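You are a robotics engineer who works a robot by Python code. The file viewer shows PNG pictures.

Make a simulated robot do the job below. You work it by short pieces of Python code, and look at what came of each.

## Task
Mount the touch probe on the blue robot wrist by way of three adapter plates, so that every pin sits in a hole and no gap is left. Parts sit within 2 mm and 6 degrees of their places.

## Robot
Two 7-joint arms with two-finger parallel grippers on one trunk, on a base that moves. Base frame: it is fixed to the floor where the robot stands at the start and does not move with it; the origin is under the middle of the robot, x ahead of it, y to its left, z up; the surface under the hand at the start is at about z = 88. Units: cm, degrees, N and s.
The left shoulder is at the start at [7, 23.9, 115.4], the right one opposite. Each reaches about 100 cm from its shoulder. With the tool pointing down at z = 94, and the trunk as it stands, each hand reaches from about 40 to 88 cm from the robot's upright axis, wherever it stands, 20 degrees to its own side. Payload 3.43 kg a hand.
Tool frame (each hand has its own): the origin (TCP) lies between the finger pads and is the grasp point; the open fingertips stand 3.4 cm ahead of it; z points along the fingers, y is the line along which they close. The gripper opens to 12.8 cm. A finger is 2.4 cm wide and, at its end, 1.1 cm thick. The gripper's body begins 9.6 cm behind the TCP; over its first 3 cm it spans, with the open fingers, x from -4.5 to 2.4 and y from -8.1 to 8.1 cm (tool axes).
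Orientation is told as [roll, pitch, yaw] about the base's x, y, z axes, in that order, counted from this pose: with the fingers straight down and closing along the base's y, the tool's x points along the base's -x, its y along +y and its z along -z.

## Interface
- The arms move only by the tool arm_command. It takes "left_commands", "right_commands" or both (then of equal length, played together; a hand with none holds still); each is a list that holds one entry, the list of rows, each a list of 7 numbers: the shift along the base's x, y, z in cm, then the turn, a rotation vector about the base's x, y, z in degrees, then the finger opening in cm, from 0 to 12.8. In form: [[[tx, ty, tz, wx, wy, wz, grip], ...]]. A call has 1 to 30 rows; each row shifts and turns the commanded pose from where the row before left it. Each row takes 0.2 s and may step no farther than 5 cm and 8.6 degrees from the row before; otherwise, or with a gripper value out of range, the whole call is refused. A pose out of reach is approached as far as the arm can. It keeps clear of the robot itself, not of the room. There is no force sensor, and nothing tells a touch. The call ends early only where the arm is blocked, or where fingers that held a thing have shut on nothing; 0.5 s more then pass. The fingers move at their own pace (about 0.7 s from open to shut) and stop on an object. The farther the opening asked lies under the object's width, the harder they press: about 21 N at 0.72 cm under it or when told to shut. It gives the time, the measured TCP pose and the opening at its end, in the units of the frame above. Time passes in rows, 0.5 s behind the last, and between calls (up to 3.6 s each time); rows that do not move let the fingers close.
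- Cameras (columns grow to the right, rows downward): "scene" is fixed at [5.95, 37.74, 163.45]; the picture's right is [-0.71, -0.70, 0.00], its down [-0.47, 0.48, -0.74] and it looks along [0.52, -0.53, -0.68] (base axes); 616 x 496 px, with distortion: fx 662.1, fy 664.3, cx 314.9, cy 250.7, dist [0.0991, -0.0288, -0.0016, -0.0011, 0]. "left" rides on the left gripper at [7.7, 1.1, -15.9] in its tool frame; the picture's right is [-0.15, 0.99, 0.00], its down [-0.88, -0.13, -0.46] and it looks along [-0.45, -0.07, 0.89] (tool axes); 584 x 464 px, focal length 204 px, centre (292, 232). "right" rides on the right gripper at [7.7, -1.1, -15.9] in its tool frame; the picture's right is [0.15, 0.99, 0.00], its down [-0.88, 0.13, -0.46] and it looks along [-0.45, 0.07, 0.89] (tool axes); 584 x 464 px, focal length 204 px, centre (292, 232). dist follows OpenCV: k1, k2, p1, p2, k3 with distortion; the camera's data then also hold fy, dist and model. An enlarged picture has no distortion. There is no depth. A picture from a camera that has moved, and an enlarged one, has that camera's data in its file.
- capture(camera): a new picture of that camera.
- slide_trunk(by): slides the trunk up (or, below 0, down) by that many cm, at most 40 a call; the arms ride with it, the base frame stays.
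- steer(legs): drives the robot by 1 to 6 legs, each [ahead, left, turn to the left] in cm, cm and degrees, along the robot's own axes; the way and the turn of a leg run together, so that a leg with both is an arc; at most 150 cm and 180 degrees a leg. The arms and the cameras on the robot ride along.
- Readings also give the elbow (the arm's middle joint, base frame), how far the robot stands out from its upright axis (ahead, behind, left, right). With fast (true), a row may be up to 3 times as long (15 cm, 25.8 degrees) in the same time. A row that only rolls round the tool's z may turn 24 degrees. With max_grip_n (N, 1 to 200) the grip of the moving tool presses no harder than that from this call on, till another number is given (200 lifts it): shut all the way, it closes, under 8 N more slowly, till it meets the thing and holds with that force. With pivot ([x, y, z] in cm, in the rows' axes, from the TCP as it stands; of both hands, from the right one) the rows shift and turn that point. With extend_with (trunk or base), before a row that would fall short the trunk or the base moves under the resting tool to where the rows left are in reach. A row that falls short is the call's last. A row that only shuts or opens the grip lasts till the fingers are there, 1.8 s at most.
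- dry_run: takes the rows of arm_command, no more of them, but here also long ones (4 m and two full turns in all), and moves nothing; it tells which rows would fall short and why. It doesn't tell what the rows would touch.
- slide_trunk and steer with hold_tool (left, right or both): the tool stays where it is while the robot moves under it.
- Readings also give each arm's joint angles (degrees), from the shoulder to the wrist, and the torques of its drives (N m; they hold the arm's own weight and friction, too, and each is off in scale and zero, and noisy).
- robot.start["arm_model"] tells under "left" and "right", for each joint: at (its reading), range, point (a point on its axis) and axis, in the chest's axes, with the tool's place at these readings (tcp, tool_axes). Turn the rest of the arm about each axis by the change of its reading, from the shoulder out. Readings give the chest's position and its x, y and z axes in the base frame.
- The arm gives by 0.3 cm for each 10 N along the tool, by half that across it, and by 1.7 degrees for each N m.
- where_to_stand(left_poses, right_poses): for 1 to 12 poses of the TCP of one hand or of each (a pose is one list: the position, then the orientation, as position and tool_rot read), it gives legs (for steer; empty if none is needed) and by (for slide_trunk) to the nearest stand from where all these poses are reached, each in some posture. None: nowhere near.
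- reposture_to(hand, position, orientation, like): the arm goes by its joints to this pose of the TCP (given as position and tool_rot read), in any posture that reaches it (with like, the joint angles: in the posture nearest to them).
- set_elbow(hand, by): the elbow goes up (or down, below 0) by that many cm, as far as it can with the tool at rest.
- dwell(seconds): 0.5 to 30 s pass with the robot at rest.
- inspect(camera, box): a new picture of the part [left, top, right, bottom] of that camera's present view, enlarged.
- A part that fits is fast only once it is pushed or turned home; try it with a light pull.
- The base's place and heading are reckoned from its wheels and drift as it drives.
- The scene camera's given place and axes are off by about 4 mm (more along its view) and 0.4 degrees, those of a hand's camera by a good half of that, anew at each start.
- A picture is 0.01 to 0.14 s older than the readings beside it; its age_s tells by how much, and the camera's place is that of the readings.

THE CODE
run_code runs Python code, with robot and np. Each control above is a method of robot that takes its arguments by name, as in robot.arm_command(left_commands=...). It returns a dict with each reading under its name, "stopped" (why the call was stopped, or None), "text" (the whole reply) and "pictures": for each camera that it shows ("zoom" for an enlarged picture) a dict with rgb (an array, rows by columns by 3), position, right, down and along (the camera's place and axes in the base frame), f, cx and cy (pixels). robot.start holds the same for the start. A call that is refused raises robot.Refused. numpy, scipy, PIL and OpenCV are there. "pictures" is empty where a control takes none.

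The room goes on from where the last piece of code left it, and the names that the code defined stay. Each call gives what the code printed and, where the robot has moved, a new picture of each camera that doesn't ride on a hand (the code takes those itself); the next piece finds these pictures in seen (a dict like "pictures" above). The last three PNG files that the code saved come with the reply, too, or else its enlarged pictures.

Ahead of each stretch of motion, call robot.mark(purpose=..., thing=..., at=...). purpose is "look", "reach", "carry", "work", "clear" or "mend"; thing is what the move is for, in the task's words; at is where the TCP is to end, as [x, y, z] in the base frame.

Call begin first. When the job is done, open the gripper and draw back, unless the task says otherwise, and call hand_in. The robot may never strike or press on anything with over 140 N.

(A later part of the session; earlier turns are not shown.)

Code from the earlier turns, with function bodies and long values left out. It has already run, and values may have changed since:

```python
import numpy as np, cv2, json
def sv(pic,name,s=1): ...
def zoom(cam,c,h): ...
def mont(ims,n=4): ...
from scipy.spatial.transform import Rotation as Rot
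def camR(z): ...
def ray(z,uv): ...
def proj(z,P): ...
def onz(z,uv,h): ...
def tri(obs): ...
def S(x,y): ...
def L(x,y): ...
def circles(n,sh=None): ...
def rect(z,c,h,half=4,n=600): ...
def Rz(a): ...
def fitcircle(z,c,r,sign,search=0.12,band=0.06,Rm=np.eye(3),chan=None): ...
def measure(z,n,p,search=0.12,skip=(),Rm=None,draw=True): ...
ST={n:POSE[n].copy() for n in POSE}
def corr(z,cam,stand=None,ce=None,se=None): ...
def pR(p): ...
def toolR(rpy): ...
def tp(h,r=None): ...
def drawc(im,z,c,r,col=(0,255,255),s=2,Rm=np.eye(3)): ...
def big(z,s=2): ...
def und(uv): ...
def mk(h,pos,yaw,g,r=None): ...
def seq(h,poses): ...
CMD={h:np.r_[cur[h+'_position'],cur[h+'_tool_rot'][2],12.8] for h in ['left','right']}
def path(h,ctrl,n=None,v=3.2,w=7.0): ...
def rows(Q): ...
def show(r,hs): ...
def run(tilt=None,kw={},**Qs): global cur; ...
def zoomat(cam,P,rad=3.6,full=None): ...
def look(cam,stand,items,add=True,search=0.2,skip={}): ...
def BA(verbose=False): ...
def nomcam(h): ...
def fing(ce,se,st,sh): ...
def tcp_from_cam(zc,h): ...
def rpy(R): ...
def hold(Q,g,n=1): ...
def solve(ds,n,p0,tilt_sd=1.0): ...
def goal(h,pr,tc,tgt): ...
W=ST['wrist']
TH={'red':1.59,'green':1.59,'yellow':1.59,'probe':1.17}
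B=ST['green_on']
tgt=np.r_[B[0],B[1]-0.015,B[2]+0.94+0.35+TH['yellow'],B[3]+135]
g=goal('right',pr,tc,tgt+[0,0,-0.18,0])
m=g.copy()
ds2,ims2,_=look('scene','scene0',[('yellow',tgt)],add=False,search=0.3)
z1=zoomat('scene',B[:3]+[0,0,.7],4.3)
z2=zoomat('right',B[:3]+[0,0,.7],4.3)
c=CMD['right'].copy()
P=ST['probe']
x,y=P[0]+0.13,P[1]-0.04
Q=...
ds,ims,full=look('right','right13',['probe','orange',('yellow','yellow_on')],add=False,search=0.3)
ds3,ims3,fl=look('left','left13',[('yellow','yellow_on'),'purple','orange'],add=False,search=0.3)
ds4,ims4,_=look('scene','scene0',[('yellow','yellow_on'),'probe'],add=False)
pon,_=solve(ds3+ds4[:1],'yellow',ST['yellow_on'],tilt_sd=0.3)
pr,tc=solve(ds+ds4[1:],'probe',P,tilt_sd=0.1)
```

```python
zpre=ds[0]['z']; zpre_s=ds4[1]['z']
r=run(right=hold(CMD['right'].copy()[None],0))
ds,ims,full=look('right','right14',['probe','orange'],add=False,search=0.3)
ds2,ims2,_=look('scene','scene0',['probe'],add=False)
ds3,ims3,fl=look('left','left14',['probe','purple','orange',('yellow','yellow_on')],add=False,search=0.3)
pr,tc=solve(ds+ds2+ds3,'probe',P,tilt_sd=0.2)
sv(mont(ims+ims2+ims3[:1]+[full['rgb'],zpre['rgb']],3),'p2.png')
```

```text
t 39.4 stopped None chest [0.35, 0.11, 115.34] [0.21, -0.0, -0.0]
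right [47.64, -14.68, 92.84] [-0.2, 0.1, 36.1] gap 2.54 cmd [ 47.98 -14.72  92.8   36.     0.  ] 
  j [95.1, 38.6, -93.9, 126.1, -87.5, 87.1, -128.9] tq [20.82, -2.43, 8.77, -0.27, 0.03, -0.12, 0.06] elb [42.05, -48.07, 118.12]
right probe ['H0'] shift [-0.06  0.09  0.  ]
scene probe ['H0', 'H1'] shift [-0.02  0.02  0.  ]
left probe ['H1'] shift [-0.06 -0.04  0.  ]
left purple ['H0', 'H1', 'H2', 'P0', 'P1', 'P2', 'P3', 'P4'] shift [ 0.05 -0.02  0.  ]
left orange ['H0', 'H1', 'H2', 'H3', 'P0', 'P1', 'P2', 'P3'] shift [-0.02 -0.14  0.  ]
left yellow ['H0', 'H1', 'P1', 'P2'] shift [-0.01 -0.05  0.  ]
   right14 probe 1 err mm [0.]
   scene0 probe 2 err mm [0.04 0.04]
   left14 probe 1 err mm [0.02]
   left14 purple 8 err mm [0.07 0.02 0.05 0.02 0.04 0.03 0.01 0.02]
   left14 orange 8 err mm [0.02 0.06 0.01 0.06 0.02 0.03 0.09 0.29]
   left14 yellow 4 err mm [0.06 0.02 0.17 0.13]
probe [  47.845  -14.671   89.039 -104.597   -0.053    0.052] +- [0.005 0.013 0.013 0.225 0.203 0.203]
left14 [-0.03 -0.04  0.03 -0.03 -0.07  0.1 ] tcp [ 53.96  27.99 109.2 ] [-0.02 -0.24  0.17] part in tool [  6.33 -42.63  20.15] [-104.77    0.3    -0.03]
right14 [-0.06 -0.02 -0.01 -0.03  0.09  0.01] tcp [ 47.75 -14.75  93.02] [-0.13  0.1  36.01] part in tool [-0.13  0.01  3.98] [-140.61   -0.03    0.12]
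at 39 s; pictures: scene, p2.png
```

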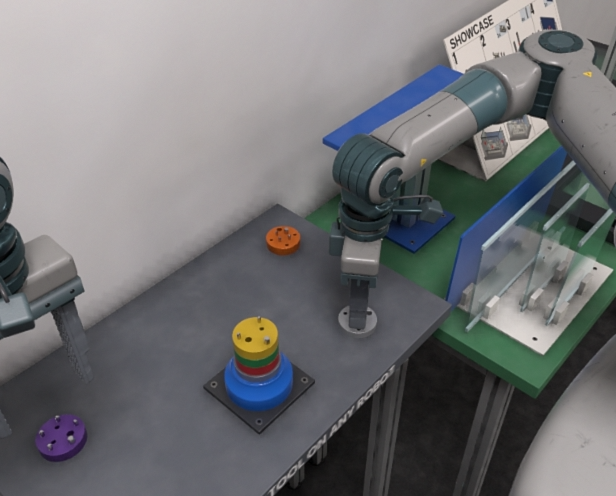

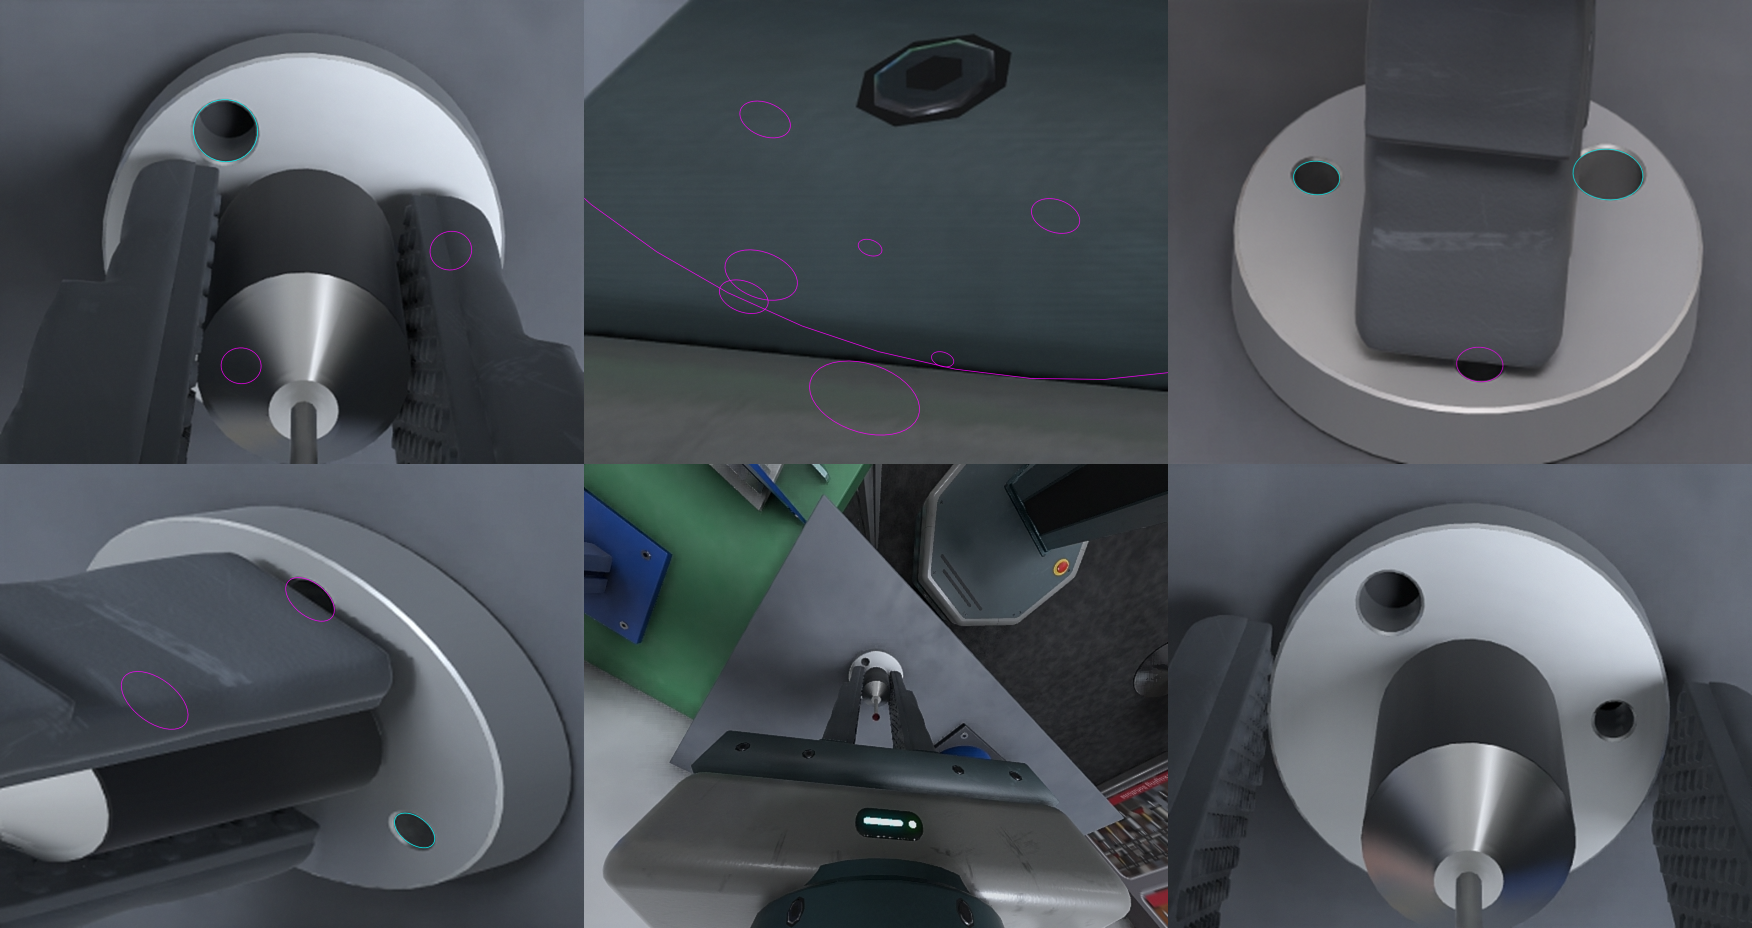

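```python
B=ST['yellow_on']; inhand=((pr[:3]-tc['right'][0])@tc['right'][1],tc['right'][1].T@pR(pr)); d14=ds[0]
tgt=np.r_[B[0],B[1]-0.025,B[2]+0.94+0.35+TH['probe'],B[3]+90]
g=goal('right',pr,tc,tgt); c=CMD['right']
Q=path('right',[(c[0],c[1],g[2]+2.5,c[3]-13,0),(g[0],g[1],g[2]+3.5,g[3],0),g],v=2.8)
print(np.c_[np.linalg.norm(Q[:,:2]-W[:2],axis=1),Q[:,2]+.22-3.98-1.17,Q[:,3]].T)
robot.mark(purpose='carry',thing='touch probe',at=[49.8,3.45,104.0])
r=run(right=Q)
ds,ims,full=look('right','right15',[('probe',tgt),'purple','orange'],add=False,search=0.3)
ds2,ims2,_=look('scene','scene0',[('probe',tgt)],add=False,search=0.3)
ds3,ims3,fl=look('left','left15',[('probe',tgt),'purple','orange'],add=False,search=0.3)
sv(mont(ims[:2]+ims2+ims3[:1]+[full['rgb'],fl['rgb']],3),'p3.png')
pr,tc=solve(ds+ds2+ds3,'probe',tgt,tilt_sd=0.3); print('target',tgt)
```

```text
[[ 18.2   18.19  18.15  17.97  17.54  16.78  15.54  13.94  12.15  10.22   8.19   6.13   4.08   2.03   0.42   0.16   0.18]
 [ 87.87  88.4   89.82  92.12  94.74  97.29  99.64 101.38 102.46 103.02 103.19 103.21 103.06 102.61 101.62 100.51 100.15]
 [ 36.    35.52  34.15  31.56  27.87  23.19  17.2   10.55   3.89  -2.76  -9.41 -16.06 -22.71 -29.36 -34.61 -36.28 -36.36]]
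t 43.2 stopped None chest [0.57, 0.21, 115.38] [0.21, -0.0, -0.0]
right [49.81, 3.62, 105.19] [-0.1, 0.1, -36.3] gap 2.54 cmd [ 50.06   3.5  105.08 -36.36   0.  ] 
  j [112.4, 12.7, -95.5, 105.2, -69.3, 84.1, -53.4] tq [23.69, 0.19, 9.4, -2.96, 0.02, 0.0, 0.0] elb [46.47, -30.13, 131.36]
right probe ['H0'] shift [0.04 0.19 0.  ]
right purple ['H0', 'H1', 'H2', 'P0', 'P1', 'P2', 'P3', 'P4'] shift [-0.02  0.07  0.  ]
scene probe ['H0'] shift [0.08 0.13 0.  ]
left probe ['H0'] shift [0.02 0.07 0.  ]
left purple ['H0', 'H1', 'H2', 'P0', 'P1', 'P2', 'P3', 'P4'] shift [ 0.05 -0.02  0.  ]
left orange ['H0', 'H1', 'H2', 'H3', 'P0', 'P2', 'P3'] shift [-0.02 -0.14  0.  ]
   right15 probe 1 err mm [0.01]
   right15 purple 8 err mm [0.05 0.05 0.01 0.01 0.02 0.01 0.05 0.05]
   scene0 probe 1 err mm [0.01]
   left15 probe 1 err mm [0.01]
   left15 purple 8 err mm [0.08 0.03 0.04 0.03 0.02 0.02 0.03 0.03]
   left15 orange 7 err mm [0.02 0.05 0.03 0.06 0.01 0.02 0.07]
probe [ 49.975   3.552 101.371 182.905  -0.      0.   ] +- [0.022 0.36  0.023 9.838 0.3   0.3  ]
left15 [-0.03 -0.02  0.03 -0.04 -0.07  0.1 ] tcp [ 53.97  28.05 109.19] [-0.06 -0.23  0.16] part in tool [  4.09 -24.48   7.83] [-177.26    0.23    0.06]
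right15 [-0.03  0.01  0.03  0.05  0.01 -0.01] tcp [ 49.86   3.63 105.36] [  0.08  -0.14 -36.37] part in tool [-0.13  0.    3.99] [-140.73    0.14   -0.08]
target [ 49.93   3.4  101.32 183.04]
at 43 s; pictures: scene, p3.png
```

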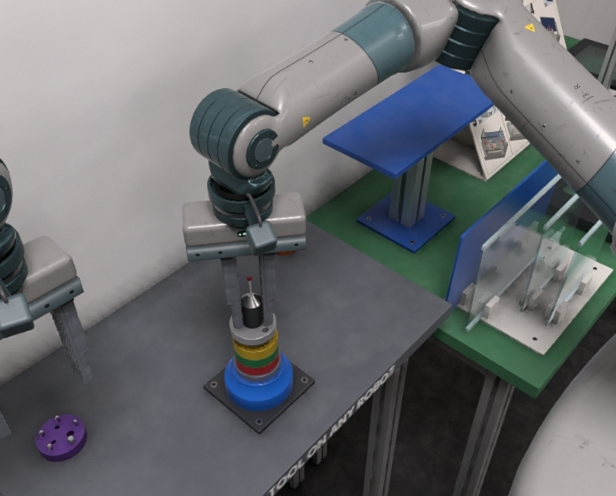

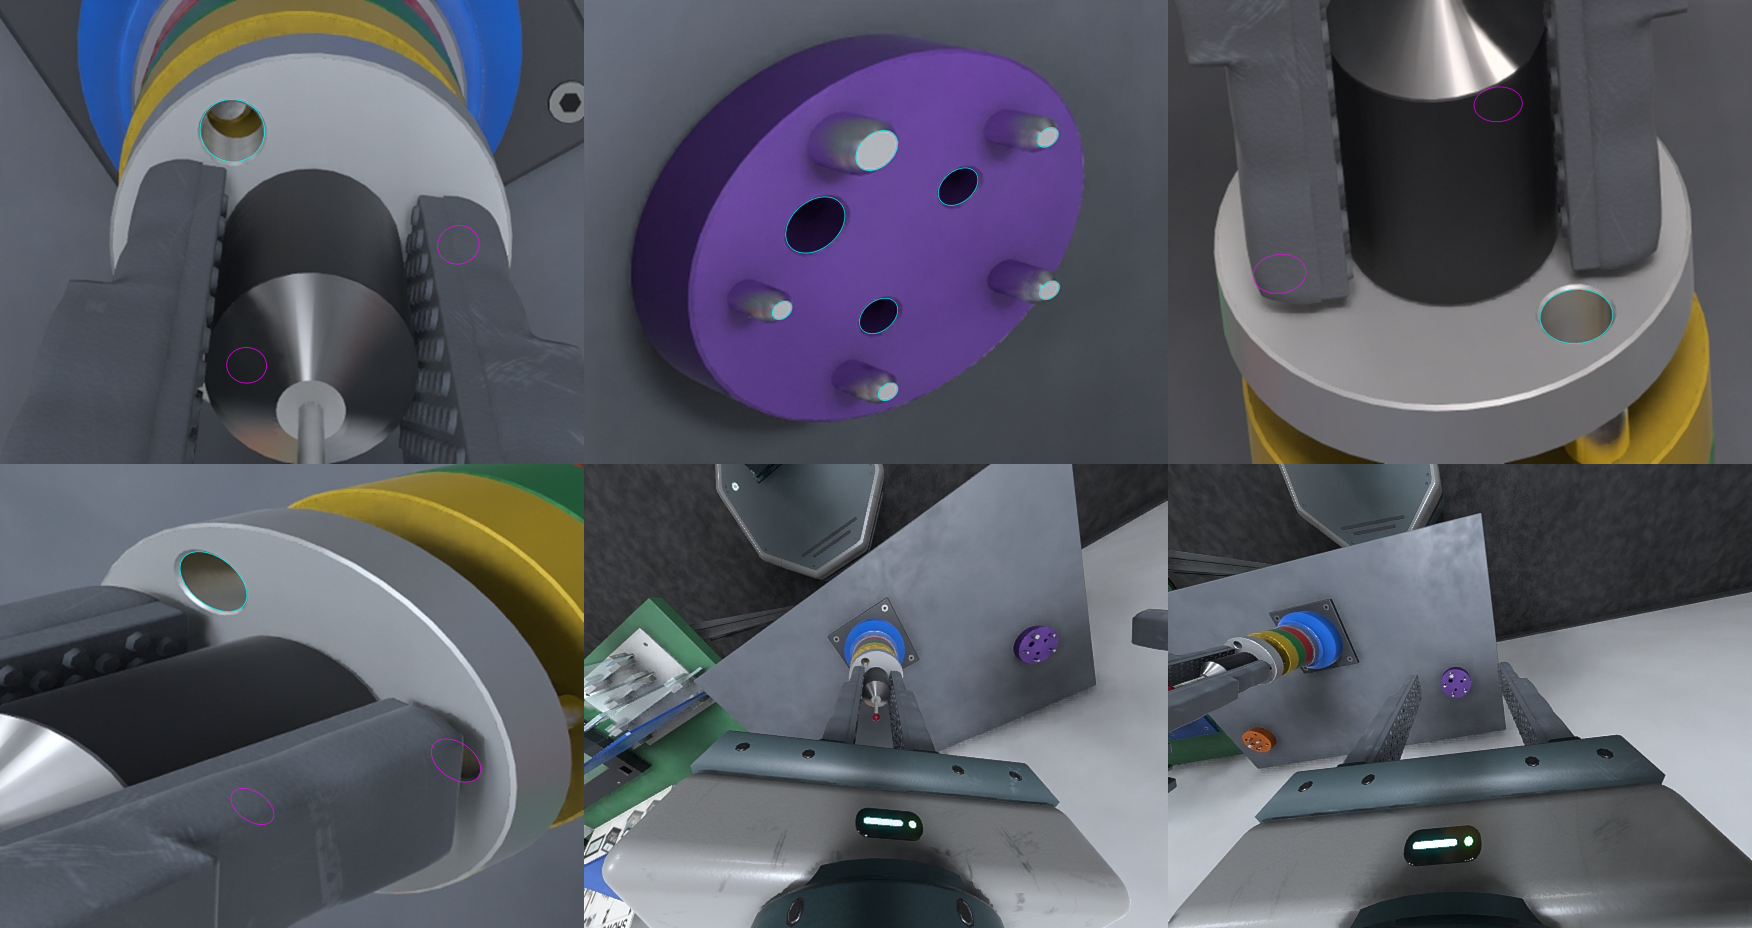

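```python
tgt[2]-=0.22
g=goal('right',pr,tc,tgt); c=CMD['right']
g[[0,1,3]]=c[[0,1,3]]+0.85*(g-c)[[0,1,3]]
r=run(right=path('right',[g],n=2))
def probe_meas(i):
    global ds,ds2,ds3
    ds,ims,full=look('right','right%d'%i,[('probe',tgt),'purple'],add=False,search=0.3)
    ds2,ims2,_=look('scene','scene0',[('probe',tgt)],add=False,search=0.3)
    ds3,ims3,fl=look('left','left%d'%i,[('probe',tgt),'purple','orange'],add=False,search=0.3)
    sv(mont(ims[:1]+ims2+ims3[:1],3),'p%d.png'%i)
    pr,tc=solve(ds+ds2+ds3,'probe',tgt,tilt_sd=0.3); print('target',tgt)
    p,R=tc['right']; print('by in-hand',p+R@inhand[0],Rot.from_matrix(R@inhand[1]).as_euler('zyx',degrees=True))
    return pr,tc
pr,tc=probe_meas(16)
```

```text
t 43.9 stopped None chest [0.58, 0.21, 115.38] [0.21, -0.0, -0.0]
right [49.75, 3.53, 104.95] [-0.1, 0.0, -36.2] gap 2.54 cmd [ 50.02   3.37 104.81 -36.25   0.  ] 
  j [112.2, 12.9, -95.6, 105.6, -69.5, 83.9, -53.2] tq [23.17, 0.75, 9.59, -2.44, -0.17, -0.14, 0.1] elb [46.23, -30.29, 130.85]
right purple ['H0', 'H1', 'H2', 'P0', 'P1', 'P2', 'P3', 'P4'] shift [-0.02  0.    0.  ]
scene probe ['H0'] shift [-0.01  0.05  0.  ]
left probe ['H0'] shift [-0.05  0.    0.  ]
left purple ['H0', 'H1', 'H2', 'P0', 'P1', 'P2', 'P3', 'P4'] shift [ 0.04 -0.02  0.  ]
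left orange ['H0', 'H1', 'H2', 'H3', 'P0', 'P1', 'P2', 'P3'] shift [-0.03 -0.13  0.  ]
   right16 purple 8 err mm [0.03 0.03 0.01 0.02 0.01 0.04 0.03 0.02]
   scene0 probe 1 err mm [0.]
   left16 probe 1 err mm [0.]
   left16 purple 8 err mm [0.09 0.03 0.04 0.03 0.03 0.03 0.03 0.03]
   left16 orange 8 err mm [0.01 0.06 0.01 0.07 0.02 0.04 0.04 0.07]
probe [ 49.898   3.463 101.131 182.979  -0.      0.   ] +- [0.023 0.36  0.024 9.836 0.3   0.3  ]
left16 [-0.03 -0.02  0.03 -0.04 -0.07  0.1 ] tcp [ 53.97  28.06 109.19] [-0.06 -0.23  0.17] part in tool [  4.18 -24.57   8.07] [-177.19    0.23    0.06]
right16 [ 0.01 -0.    0.    0.01  0.01 -0.02] tcp [ 49.79   3.57 105.07] [  0.11  -0.17 -36.31] part in tool [-0.14 -0.03  3.94] [-140.71    0.17   -0.11]
target [ 49.93   3.4  101.1  183.04]
by in-hand [ 49.92   3.5  101.09] [-176.92   -0.29    0.07]
at 44 s; pictures: scene, p16.png
```

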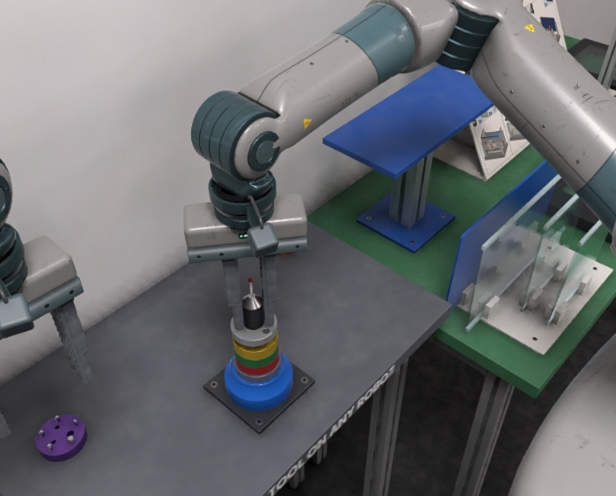

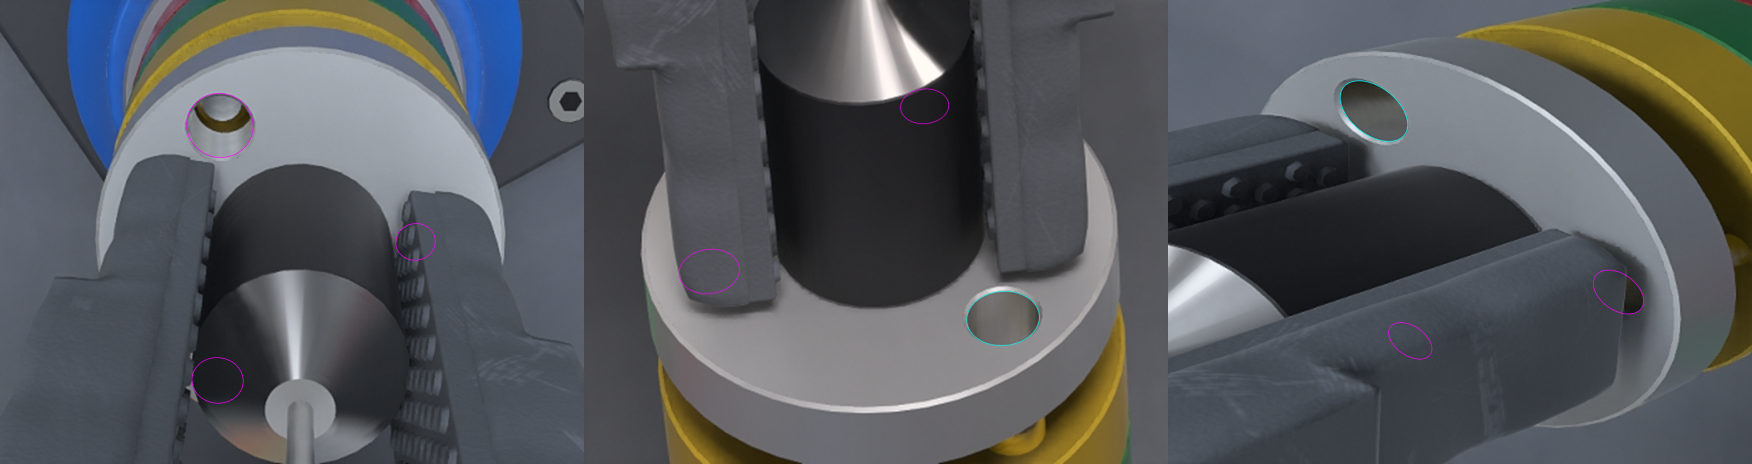

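```python
tgt[2]=B[2]+TH['probe']
g=goal('right',pr,tc,tgt+[0,0,-0.28,0]); c=CMD['right']
robot.mark(purpose='work',thing='touch probe',at=[49.8,3.45,104.0])
m=g.copy(); m[2]=c[2]-0.3
r=run(right=path('right',[m,g],n=6))
pr,tc=probe_meas(17)
z1=zoomat('scene',B[:3]+[0,0,-1],5.5); sv(z1,'p18.png',1.5)
```

```text
t 45.1 stopped None chest [0.54, 0.21, 115.4] [0.21, -0.0, -0.0]
right [49.9, 3.3, 103.86] [-0.1, 0.1, -36.3] gap 2.54 cmd [ 50.05   3.3  103.44 -36.19   0.  ] 
  j [111.3, 13.0, -96.2, 106.0, -70.6, 83.3, -52.9] tq [20.11, -0.54, 7.24, -1.41, 0.06, 0.02, 0.01] elb [46.65, -30.34, 130.65]
right probe ['H0'] shift [ 0.02 -0.    0.  ]
right purple ['H0', 'H1', 'H2', 'P0', 'P1', 'P2', 'P3', 'P4'] shift [-0.05  0.    0.  ]
scene probe ['H0'] shift [ 0.04 -0.04  0.  ]
left probe ['H0'] shift [-0.01 -0.09  0.  ]
left purple ['H0', 'H1', 'H2', 'P0', 'P1', 'P2', 'P3', 'P4'] shift [ 0.04 -0.02  0.  ]
left orange ['H0', 'H1', 'H2', 'H3', 'P0', 'P1', 'P2', 'P3'] shift [-0.04 -0.13  0.  ]
   right17 probe 1 err mm [0.]
   right17 purple 8 err mm [0.03 0.03 0.02 0.01 0.02 0.01 0.01 0.02]
   scene0 probe 1 err mm [0.01]
   left17 probe 1 err mm [0.]
   left17 purple 8 err mm [0.08 0.04 0.02 0.03 0.03 0.02 0.01 0.02]
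   left17 orange 8 err mm [0.02 0.05 0.02 0.04 0.01 0.01 0.05 0.07]
probe [ 49.959   3.371 100.051 183.067  -0.      0.   ] +- [0.023 0.36  0.022 9.836 0.3   0.3  ]
left17 [-0.02 -0.01  0.05 -0.04 -0.05  0.1 ] tcp [ 53.95  28.06 109.2 ] [-0.07 -0.25  0.17] part in tool [  4.11 -24.66   9.16] [-177.1     0.25    0.07]
right17 [-0.04 -0.01 -0.01  0.1  -0.04 -0.01] tcp [ 49.84   3.44 104.02] [  0.08  -0.08 -36.36] part in tool [-0.14  0.01  3.97] [-140.58    0.08   -0.08]
target [ 49.93   3.4  100.03 183.04]
by in-hand [ 49.96   3.38 100.04] [-176.96   -0.2     0.1 ]
at 45 s; pictures: scene, p17.png, p18.png
```

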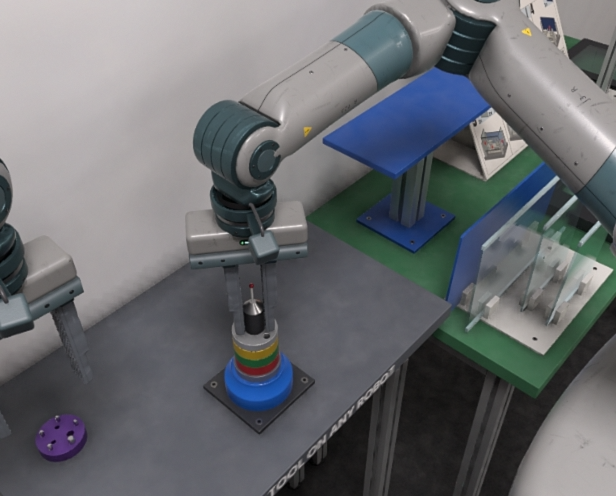

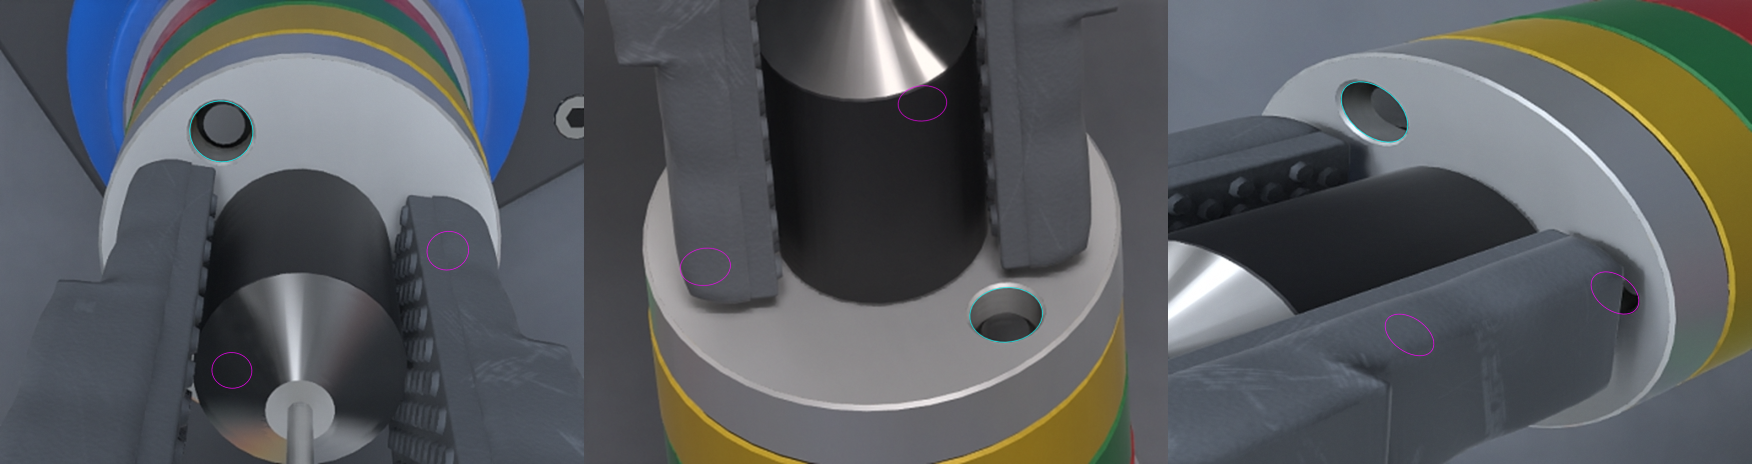

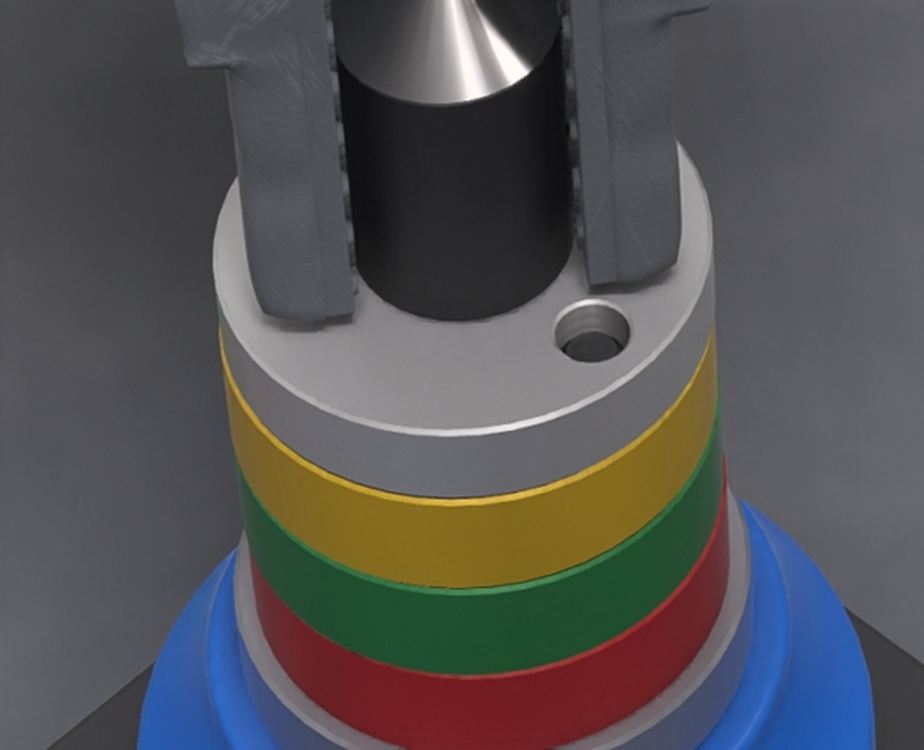

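```python
c=CMD['right'].copy()
robot.mark(purpose='clear',thing='touch probe',at=[50,-6,119])
Q0=hold(c[None],7.0); CMD['right']=Q0[-1].copy()
Q=np.vstack([Q0,path('right',[(c[0],c[1],110,c[3],7),(c[0],c[1],118,c[3],7),(50,-6,119,c[3],7)])[1:]])
r=run(right=Q)
ds,ims,full=look('right','right19',[('probe',tgt),'purple','orange'],add=False,search=0.3)
ds2,ims2,_=look('scene','scene0',[('probe',tgt),'purple','orange'],add=False,search=0.3)
ds3,ims3,fl=look('left','left19',[('probe',tgt),'purple','orange'],add=False,search=0.3)
pr,tc=solve(ds+ds2+ds3,'probe',tgt,tilt_sd=0.5); print('wrist',W)
z1=zoomat('scene',B[:3]+[0,0,1],8); z3=zoomat('left',B[:3]+[0,0,-1],6)
sv(np.hstack([z1['rgb'][:464],ds[0]['z']['rgb'],z3['rgb']]),'final.png')
```

```text
t 48.5 stopped None chest [0.55, 0.16, 115.4] [0.21, -0.0, -0.0]
right [49.78, -5.93, 119.11] [-0.2, 0.1, -36.3] gap 7.0 cmd [ 50.    -6.   119.   -36.19   7.  ] 
  j [121.4, 23.9, -87.7, 102.5, -58.6, 97.9, -62.4] tq [20.7, -0.98, 8.83, -3.69, -0.08, -0.2, 0.13] elb [41.32, -38.48, 136.63]
right probe ['H0', 'H1'] shift [-0.07 -0.16  0.  ]
right purple ['H0', 'H1', 'H2', 'P0', 'P1', 'P2', 'P3', 'P4'] shift [-0.05 -0.15  0.  ]
right orange ['H0', 'H1', 'H2', 'H3', 'P0', 'P1', 'P2', 'P3'] shift [-0.13 -0.12  0.  ]
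scene probe ['H0', 'H2'] shift [-0.01 -0.07  0.  ]
scene purple ['H0', 'H1', 'H2', 'P0', 'P1', 'P2', 'P3', 'P4'] shift [-0. -0.  0.]
scene orange ['H0', 'H1', 'H2', 'H3', 'P0', 'P1', 'P2', 'P3'] shift [-0.02  0.    0.  ]
left probe ['H0', 'H2'] shift [-0.04 -0.13  0.  ]
left purple ['H0', 'H1', 'H2', 'P0', 'P1', 'P2', 'P3', 'P4'] shift [ 0.04 -0.03  0.  ]
left orange ['H0', 'H1', 'H2', 'H3', 'P0', 'P1', 'P2', 'P3'] shift [-0.03 -0.13  0.  ]
   right19 probe 2 err mm [0.05 0.14]
   right19 purple 8 err mm [0.07 0.02 0.03 0.01 0.03 0.04 0.06 0.04]
   right19 orange 8 err mm [0.02 0.01 0.04 0.06 0.01 0.01 0.04 0.02]
   scene0 probe 2 err mm [0.02 0.03]
   scene0 purple 8 err mm [0.04 0.03 0.03 0.04 0.02 0.01 0.02 0.04]
   scene0 orange 8 err mm [0.13 0.13 0.18 0.17 0.16 0.14 0.15 0.15]
   left19 probe 2 err mm [0.02 0.03]
   left19 purple 8 err mm [0.08 0.05 0.03 0.03 0.02 0.03 0.03 0.04]
   left19 orange 8 err mm [0.03 0.03 0.01 0.07 0.02 0.03 0.04 0.03]
probe [ 49.906   3.336 100.049 182.694  -0.229   0.03 ] +- [0.009 0.009 0.016 0.112 0.452 0.249]
left19 [-0.01 -0.02  0.04 -0.04 -0.05  0.1 ] tcp [ 53.97  28.05 109.17] [-0.07 -0.23  0.17] part in tool [  4.17 -24.69   9.14] [-177.47    0.26   -0.16]
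right19 [ 0.06 -0.05 -0.01  0.09 -0.11  0.04] tcp [ 49.7   -5.86 119.24] [ -0.08  -0.08 -36.32] part in tool [ 5.31  7.55 19.17] [-140.98   -0.03   -0.13]
wrist [49.93  3.37 94.07  2.76]
at 49 s; pictures: scene, final.png
```

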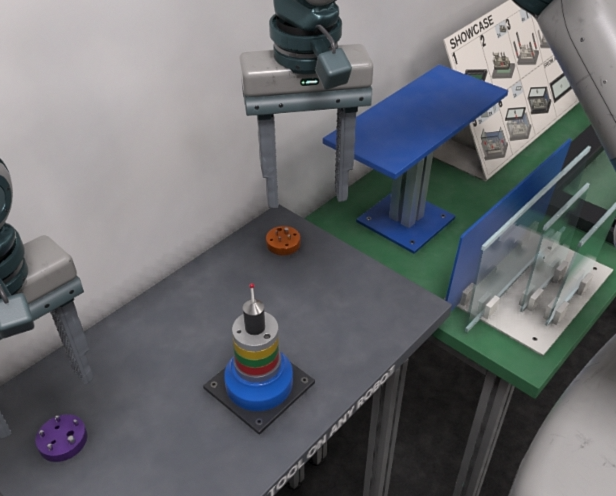

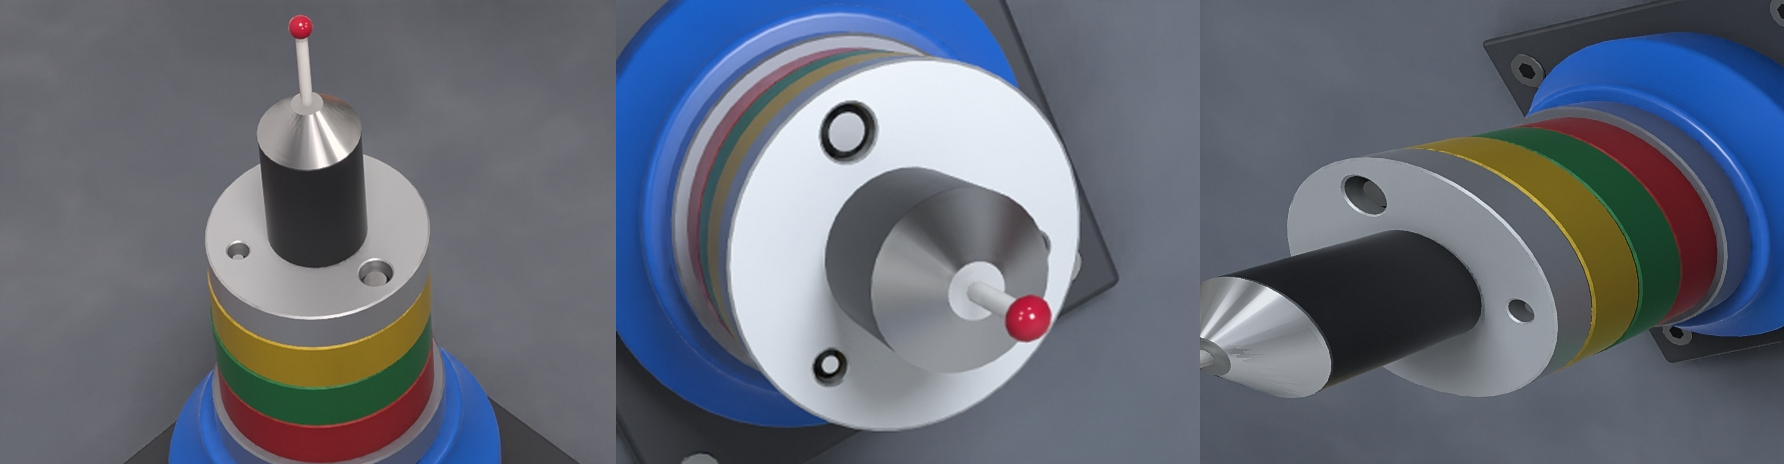

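Request:
hand_in()

```text
Handed in.
```

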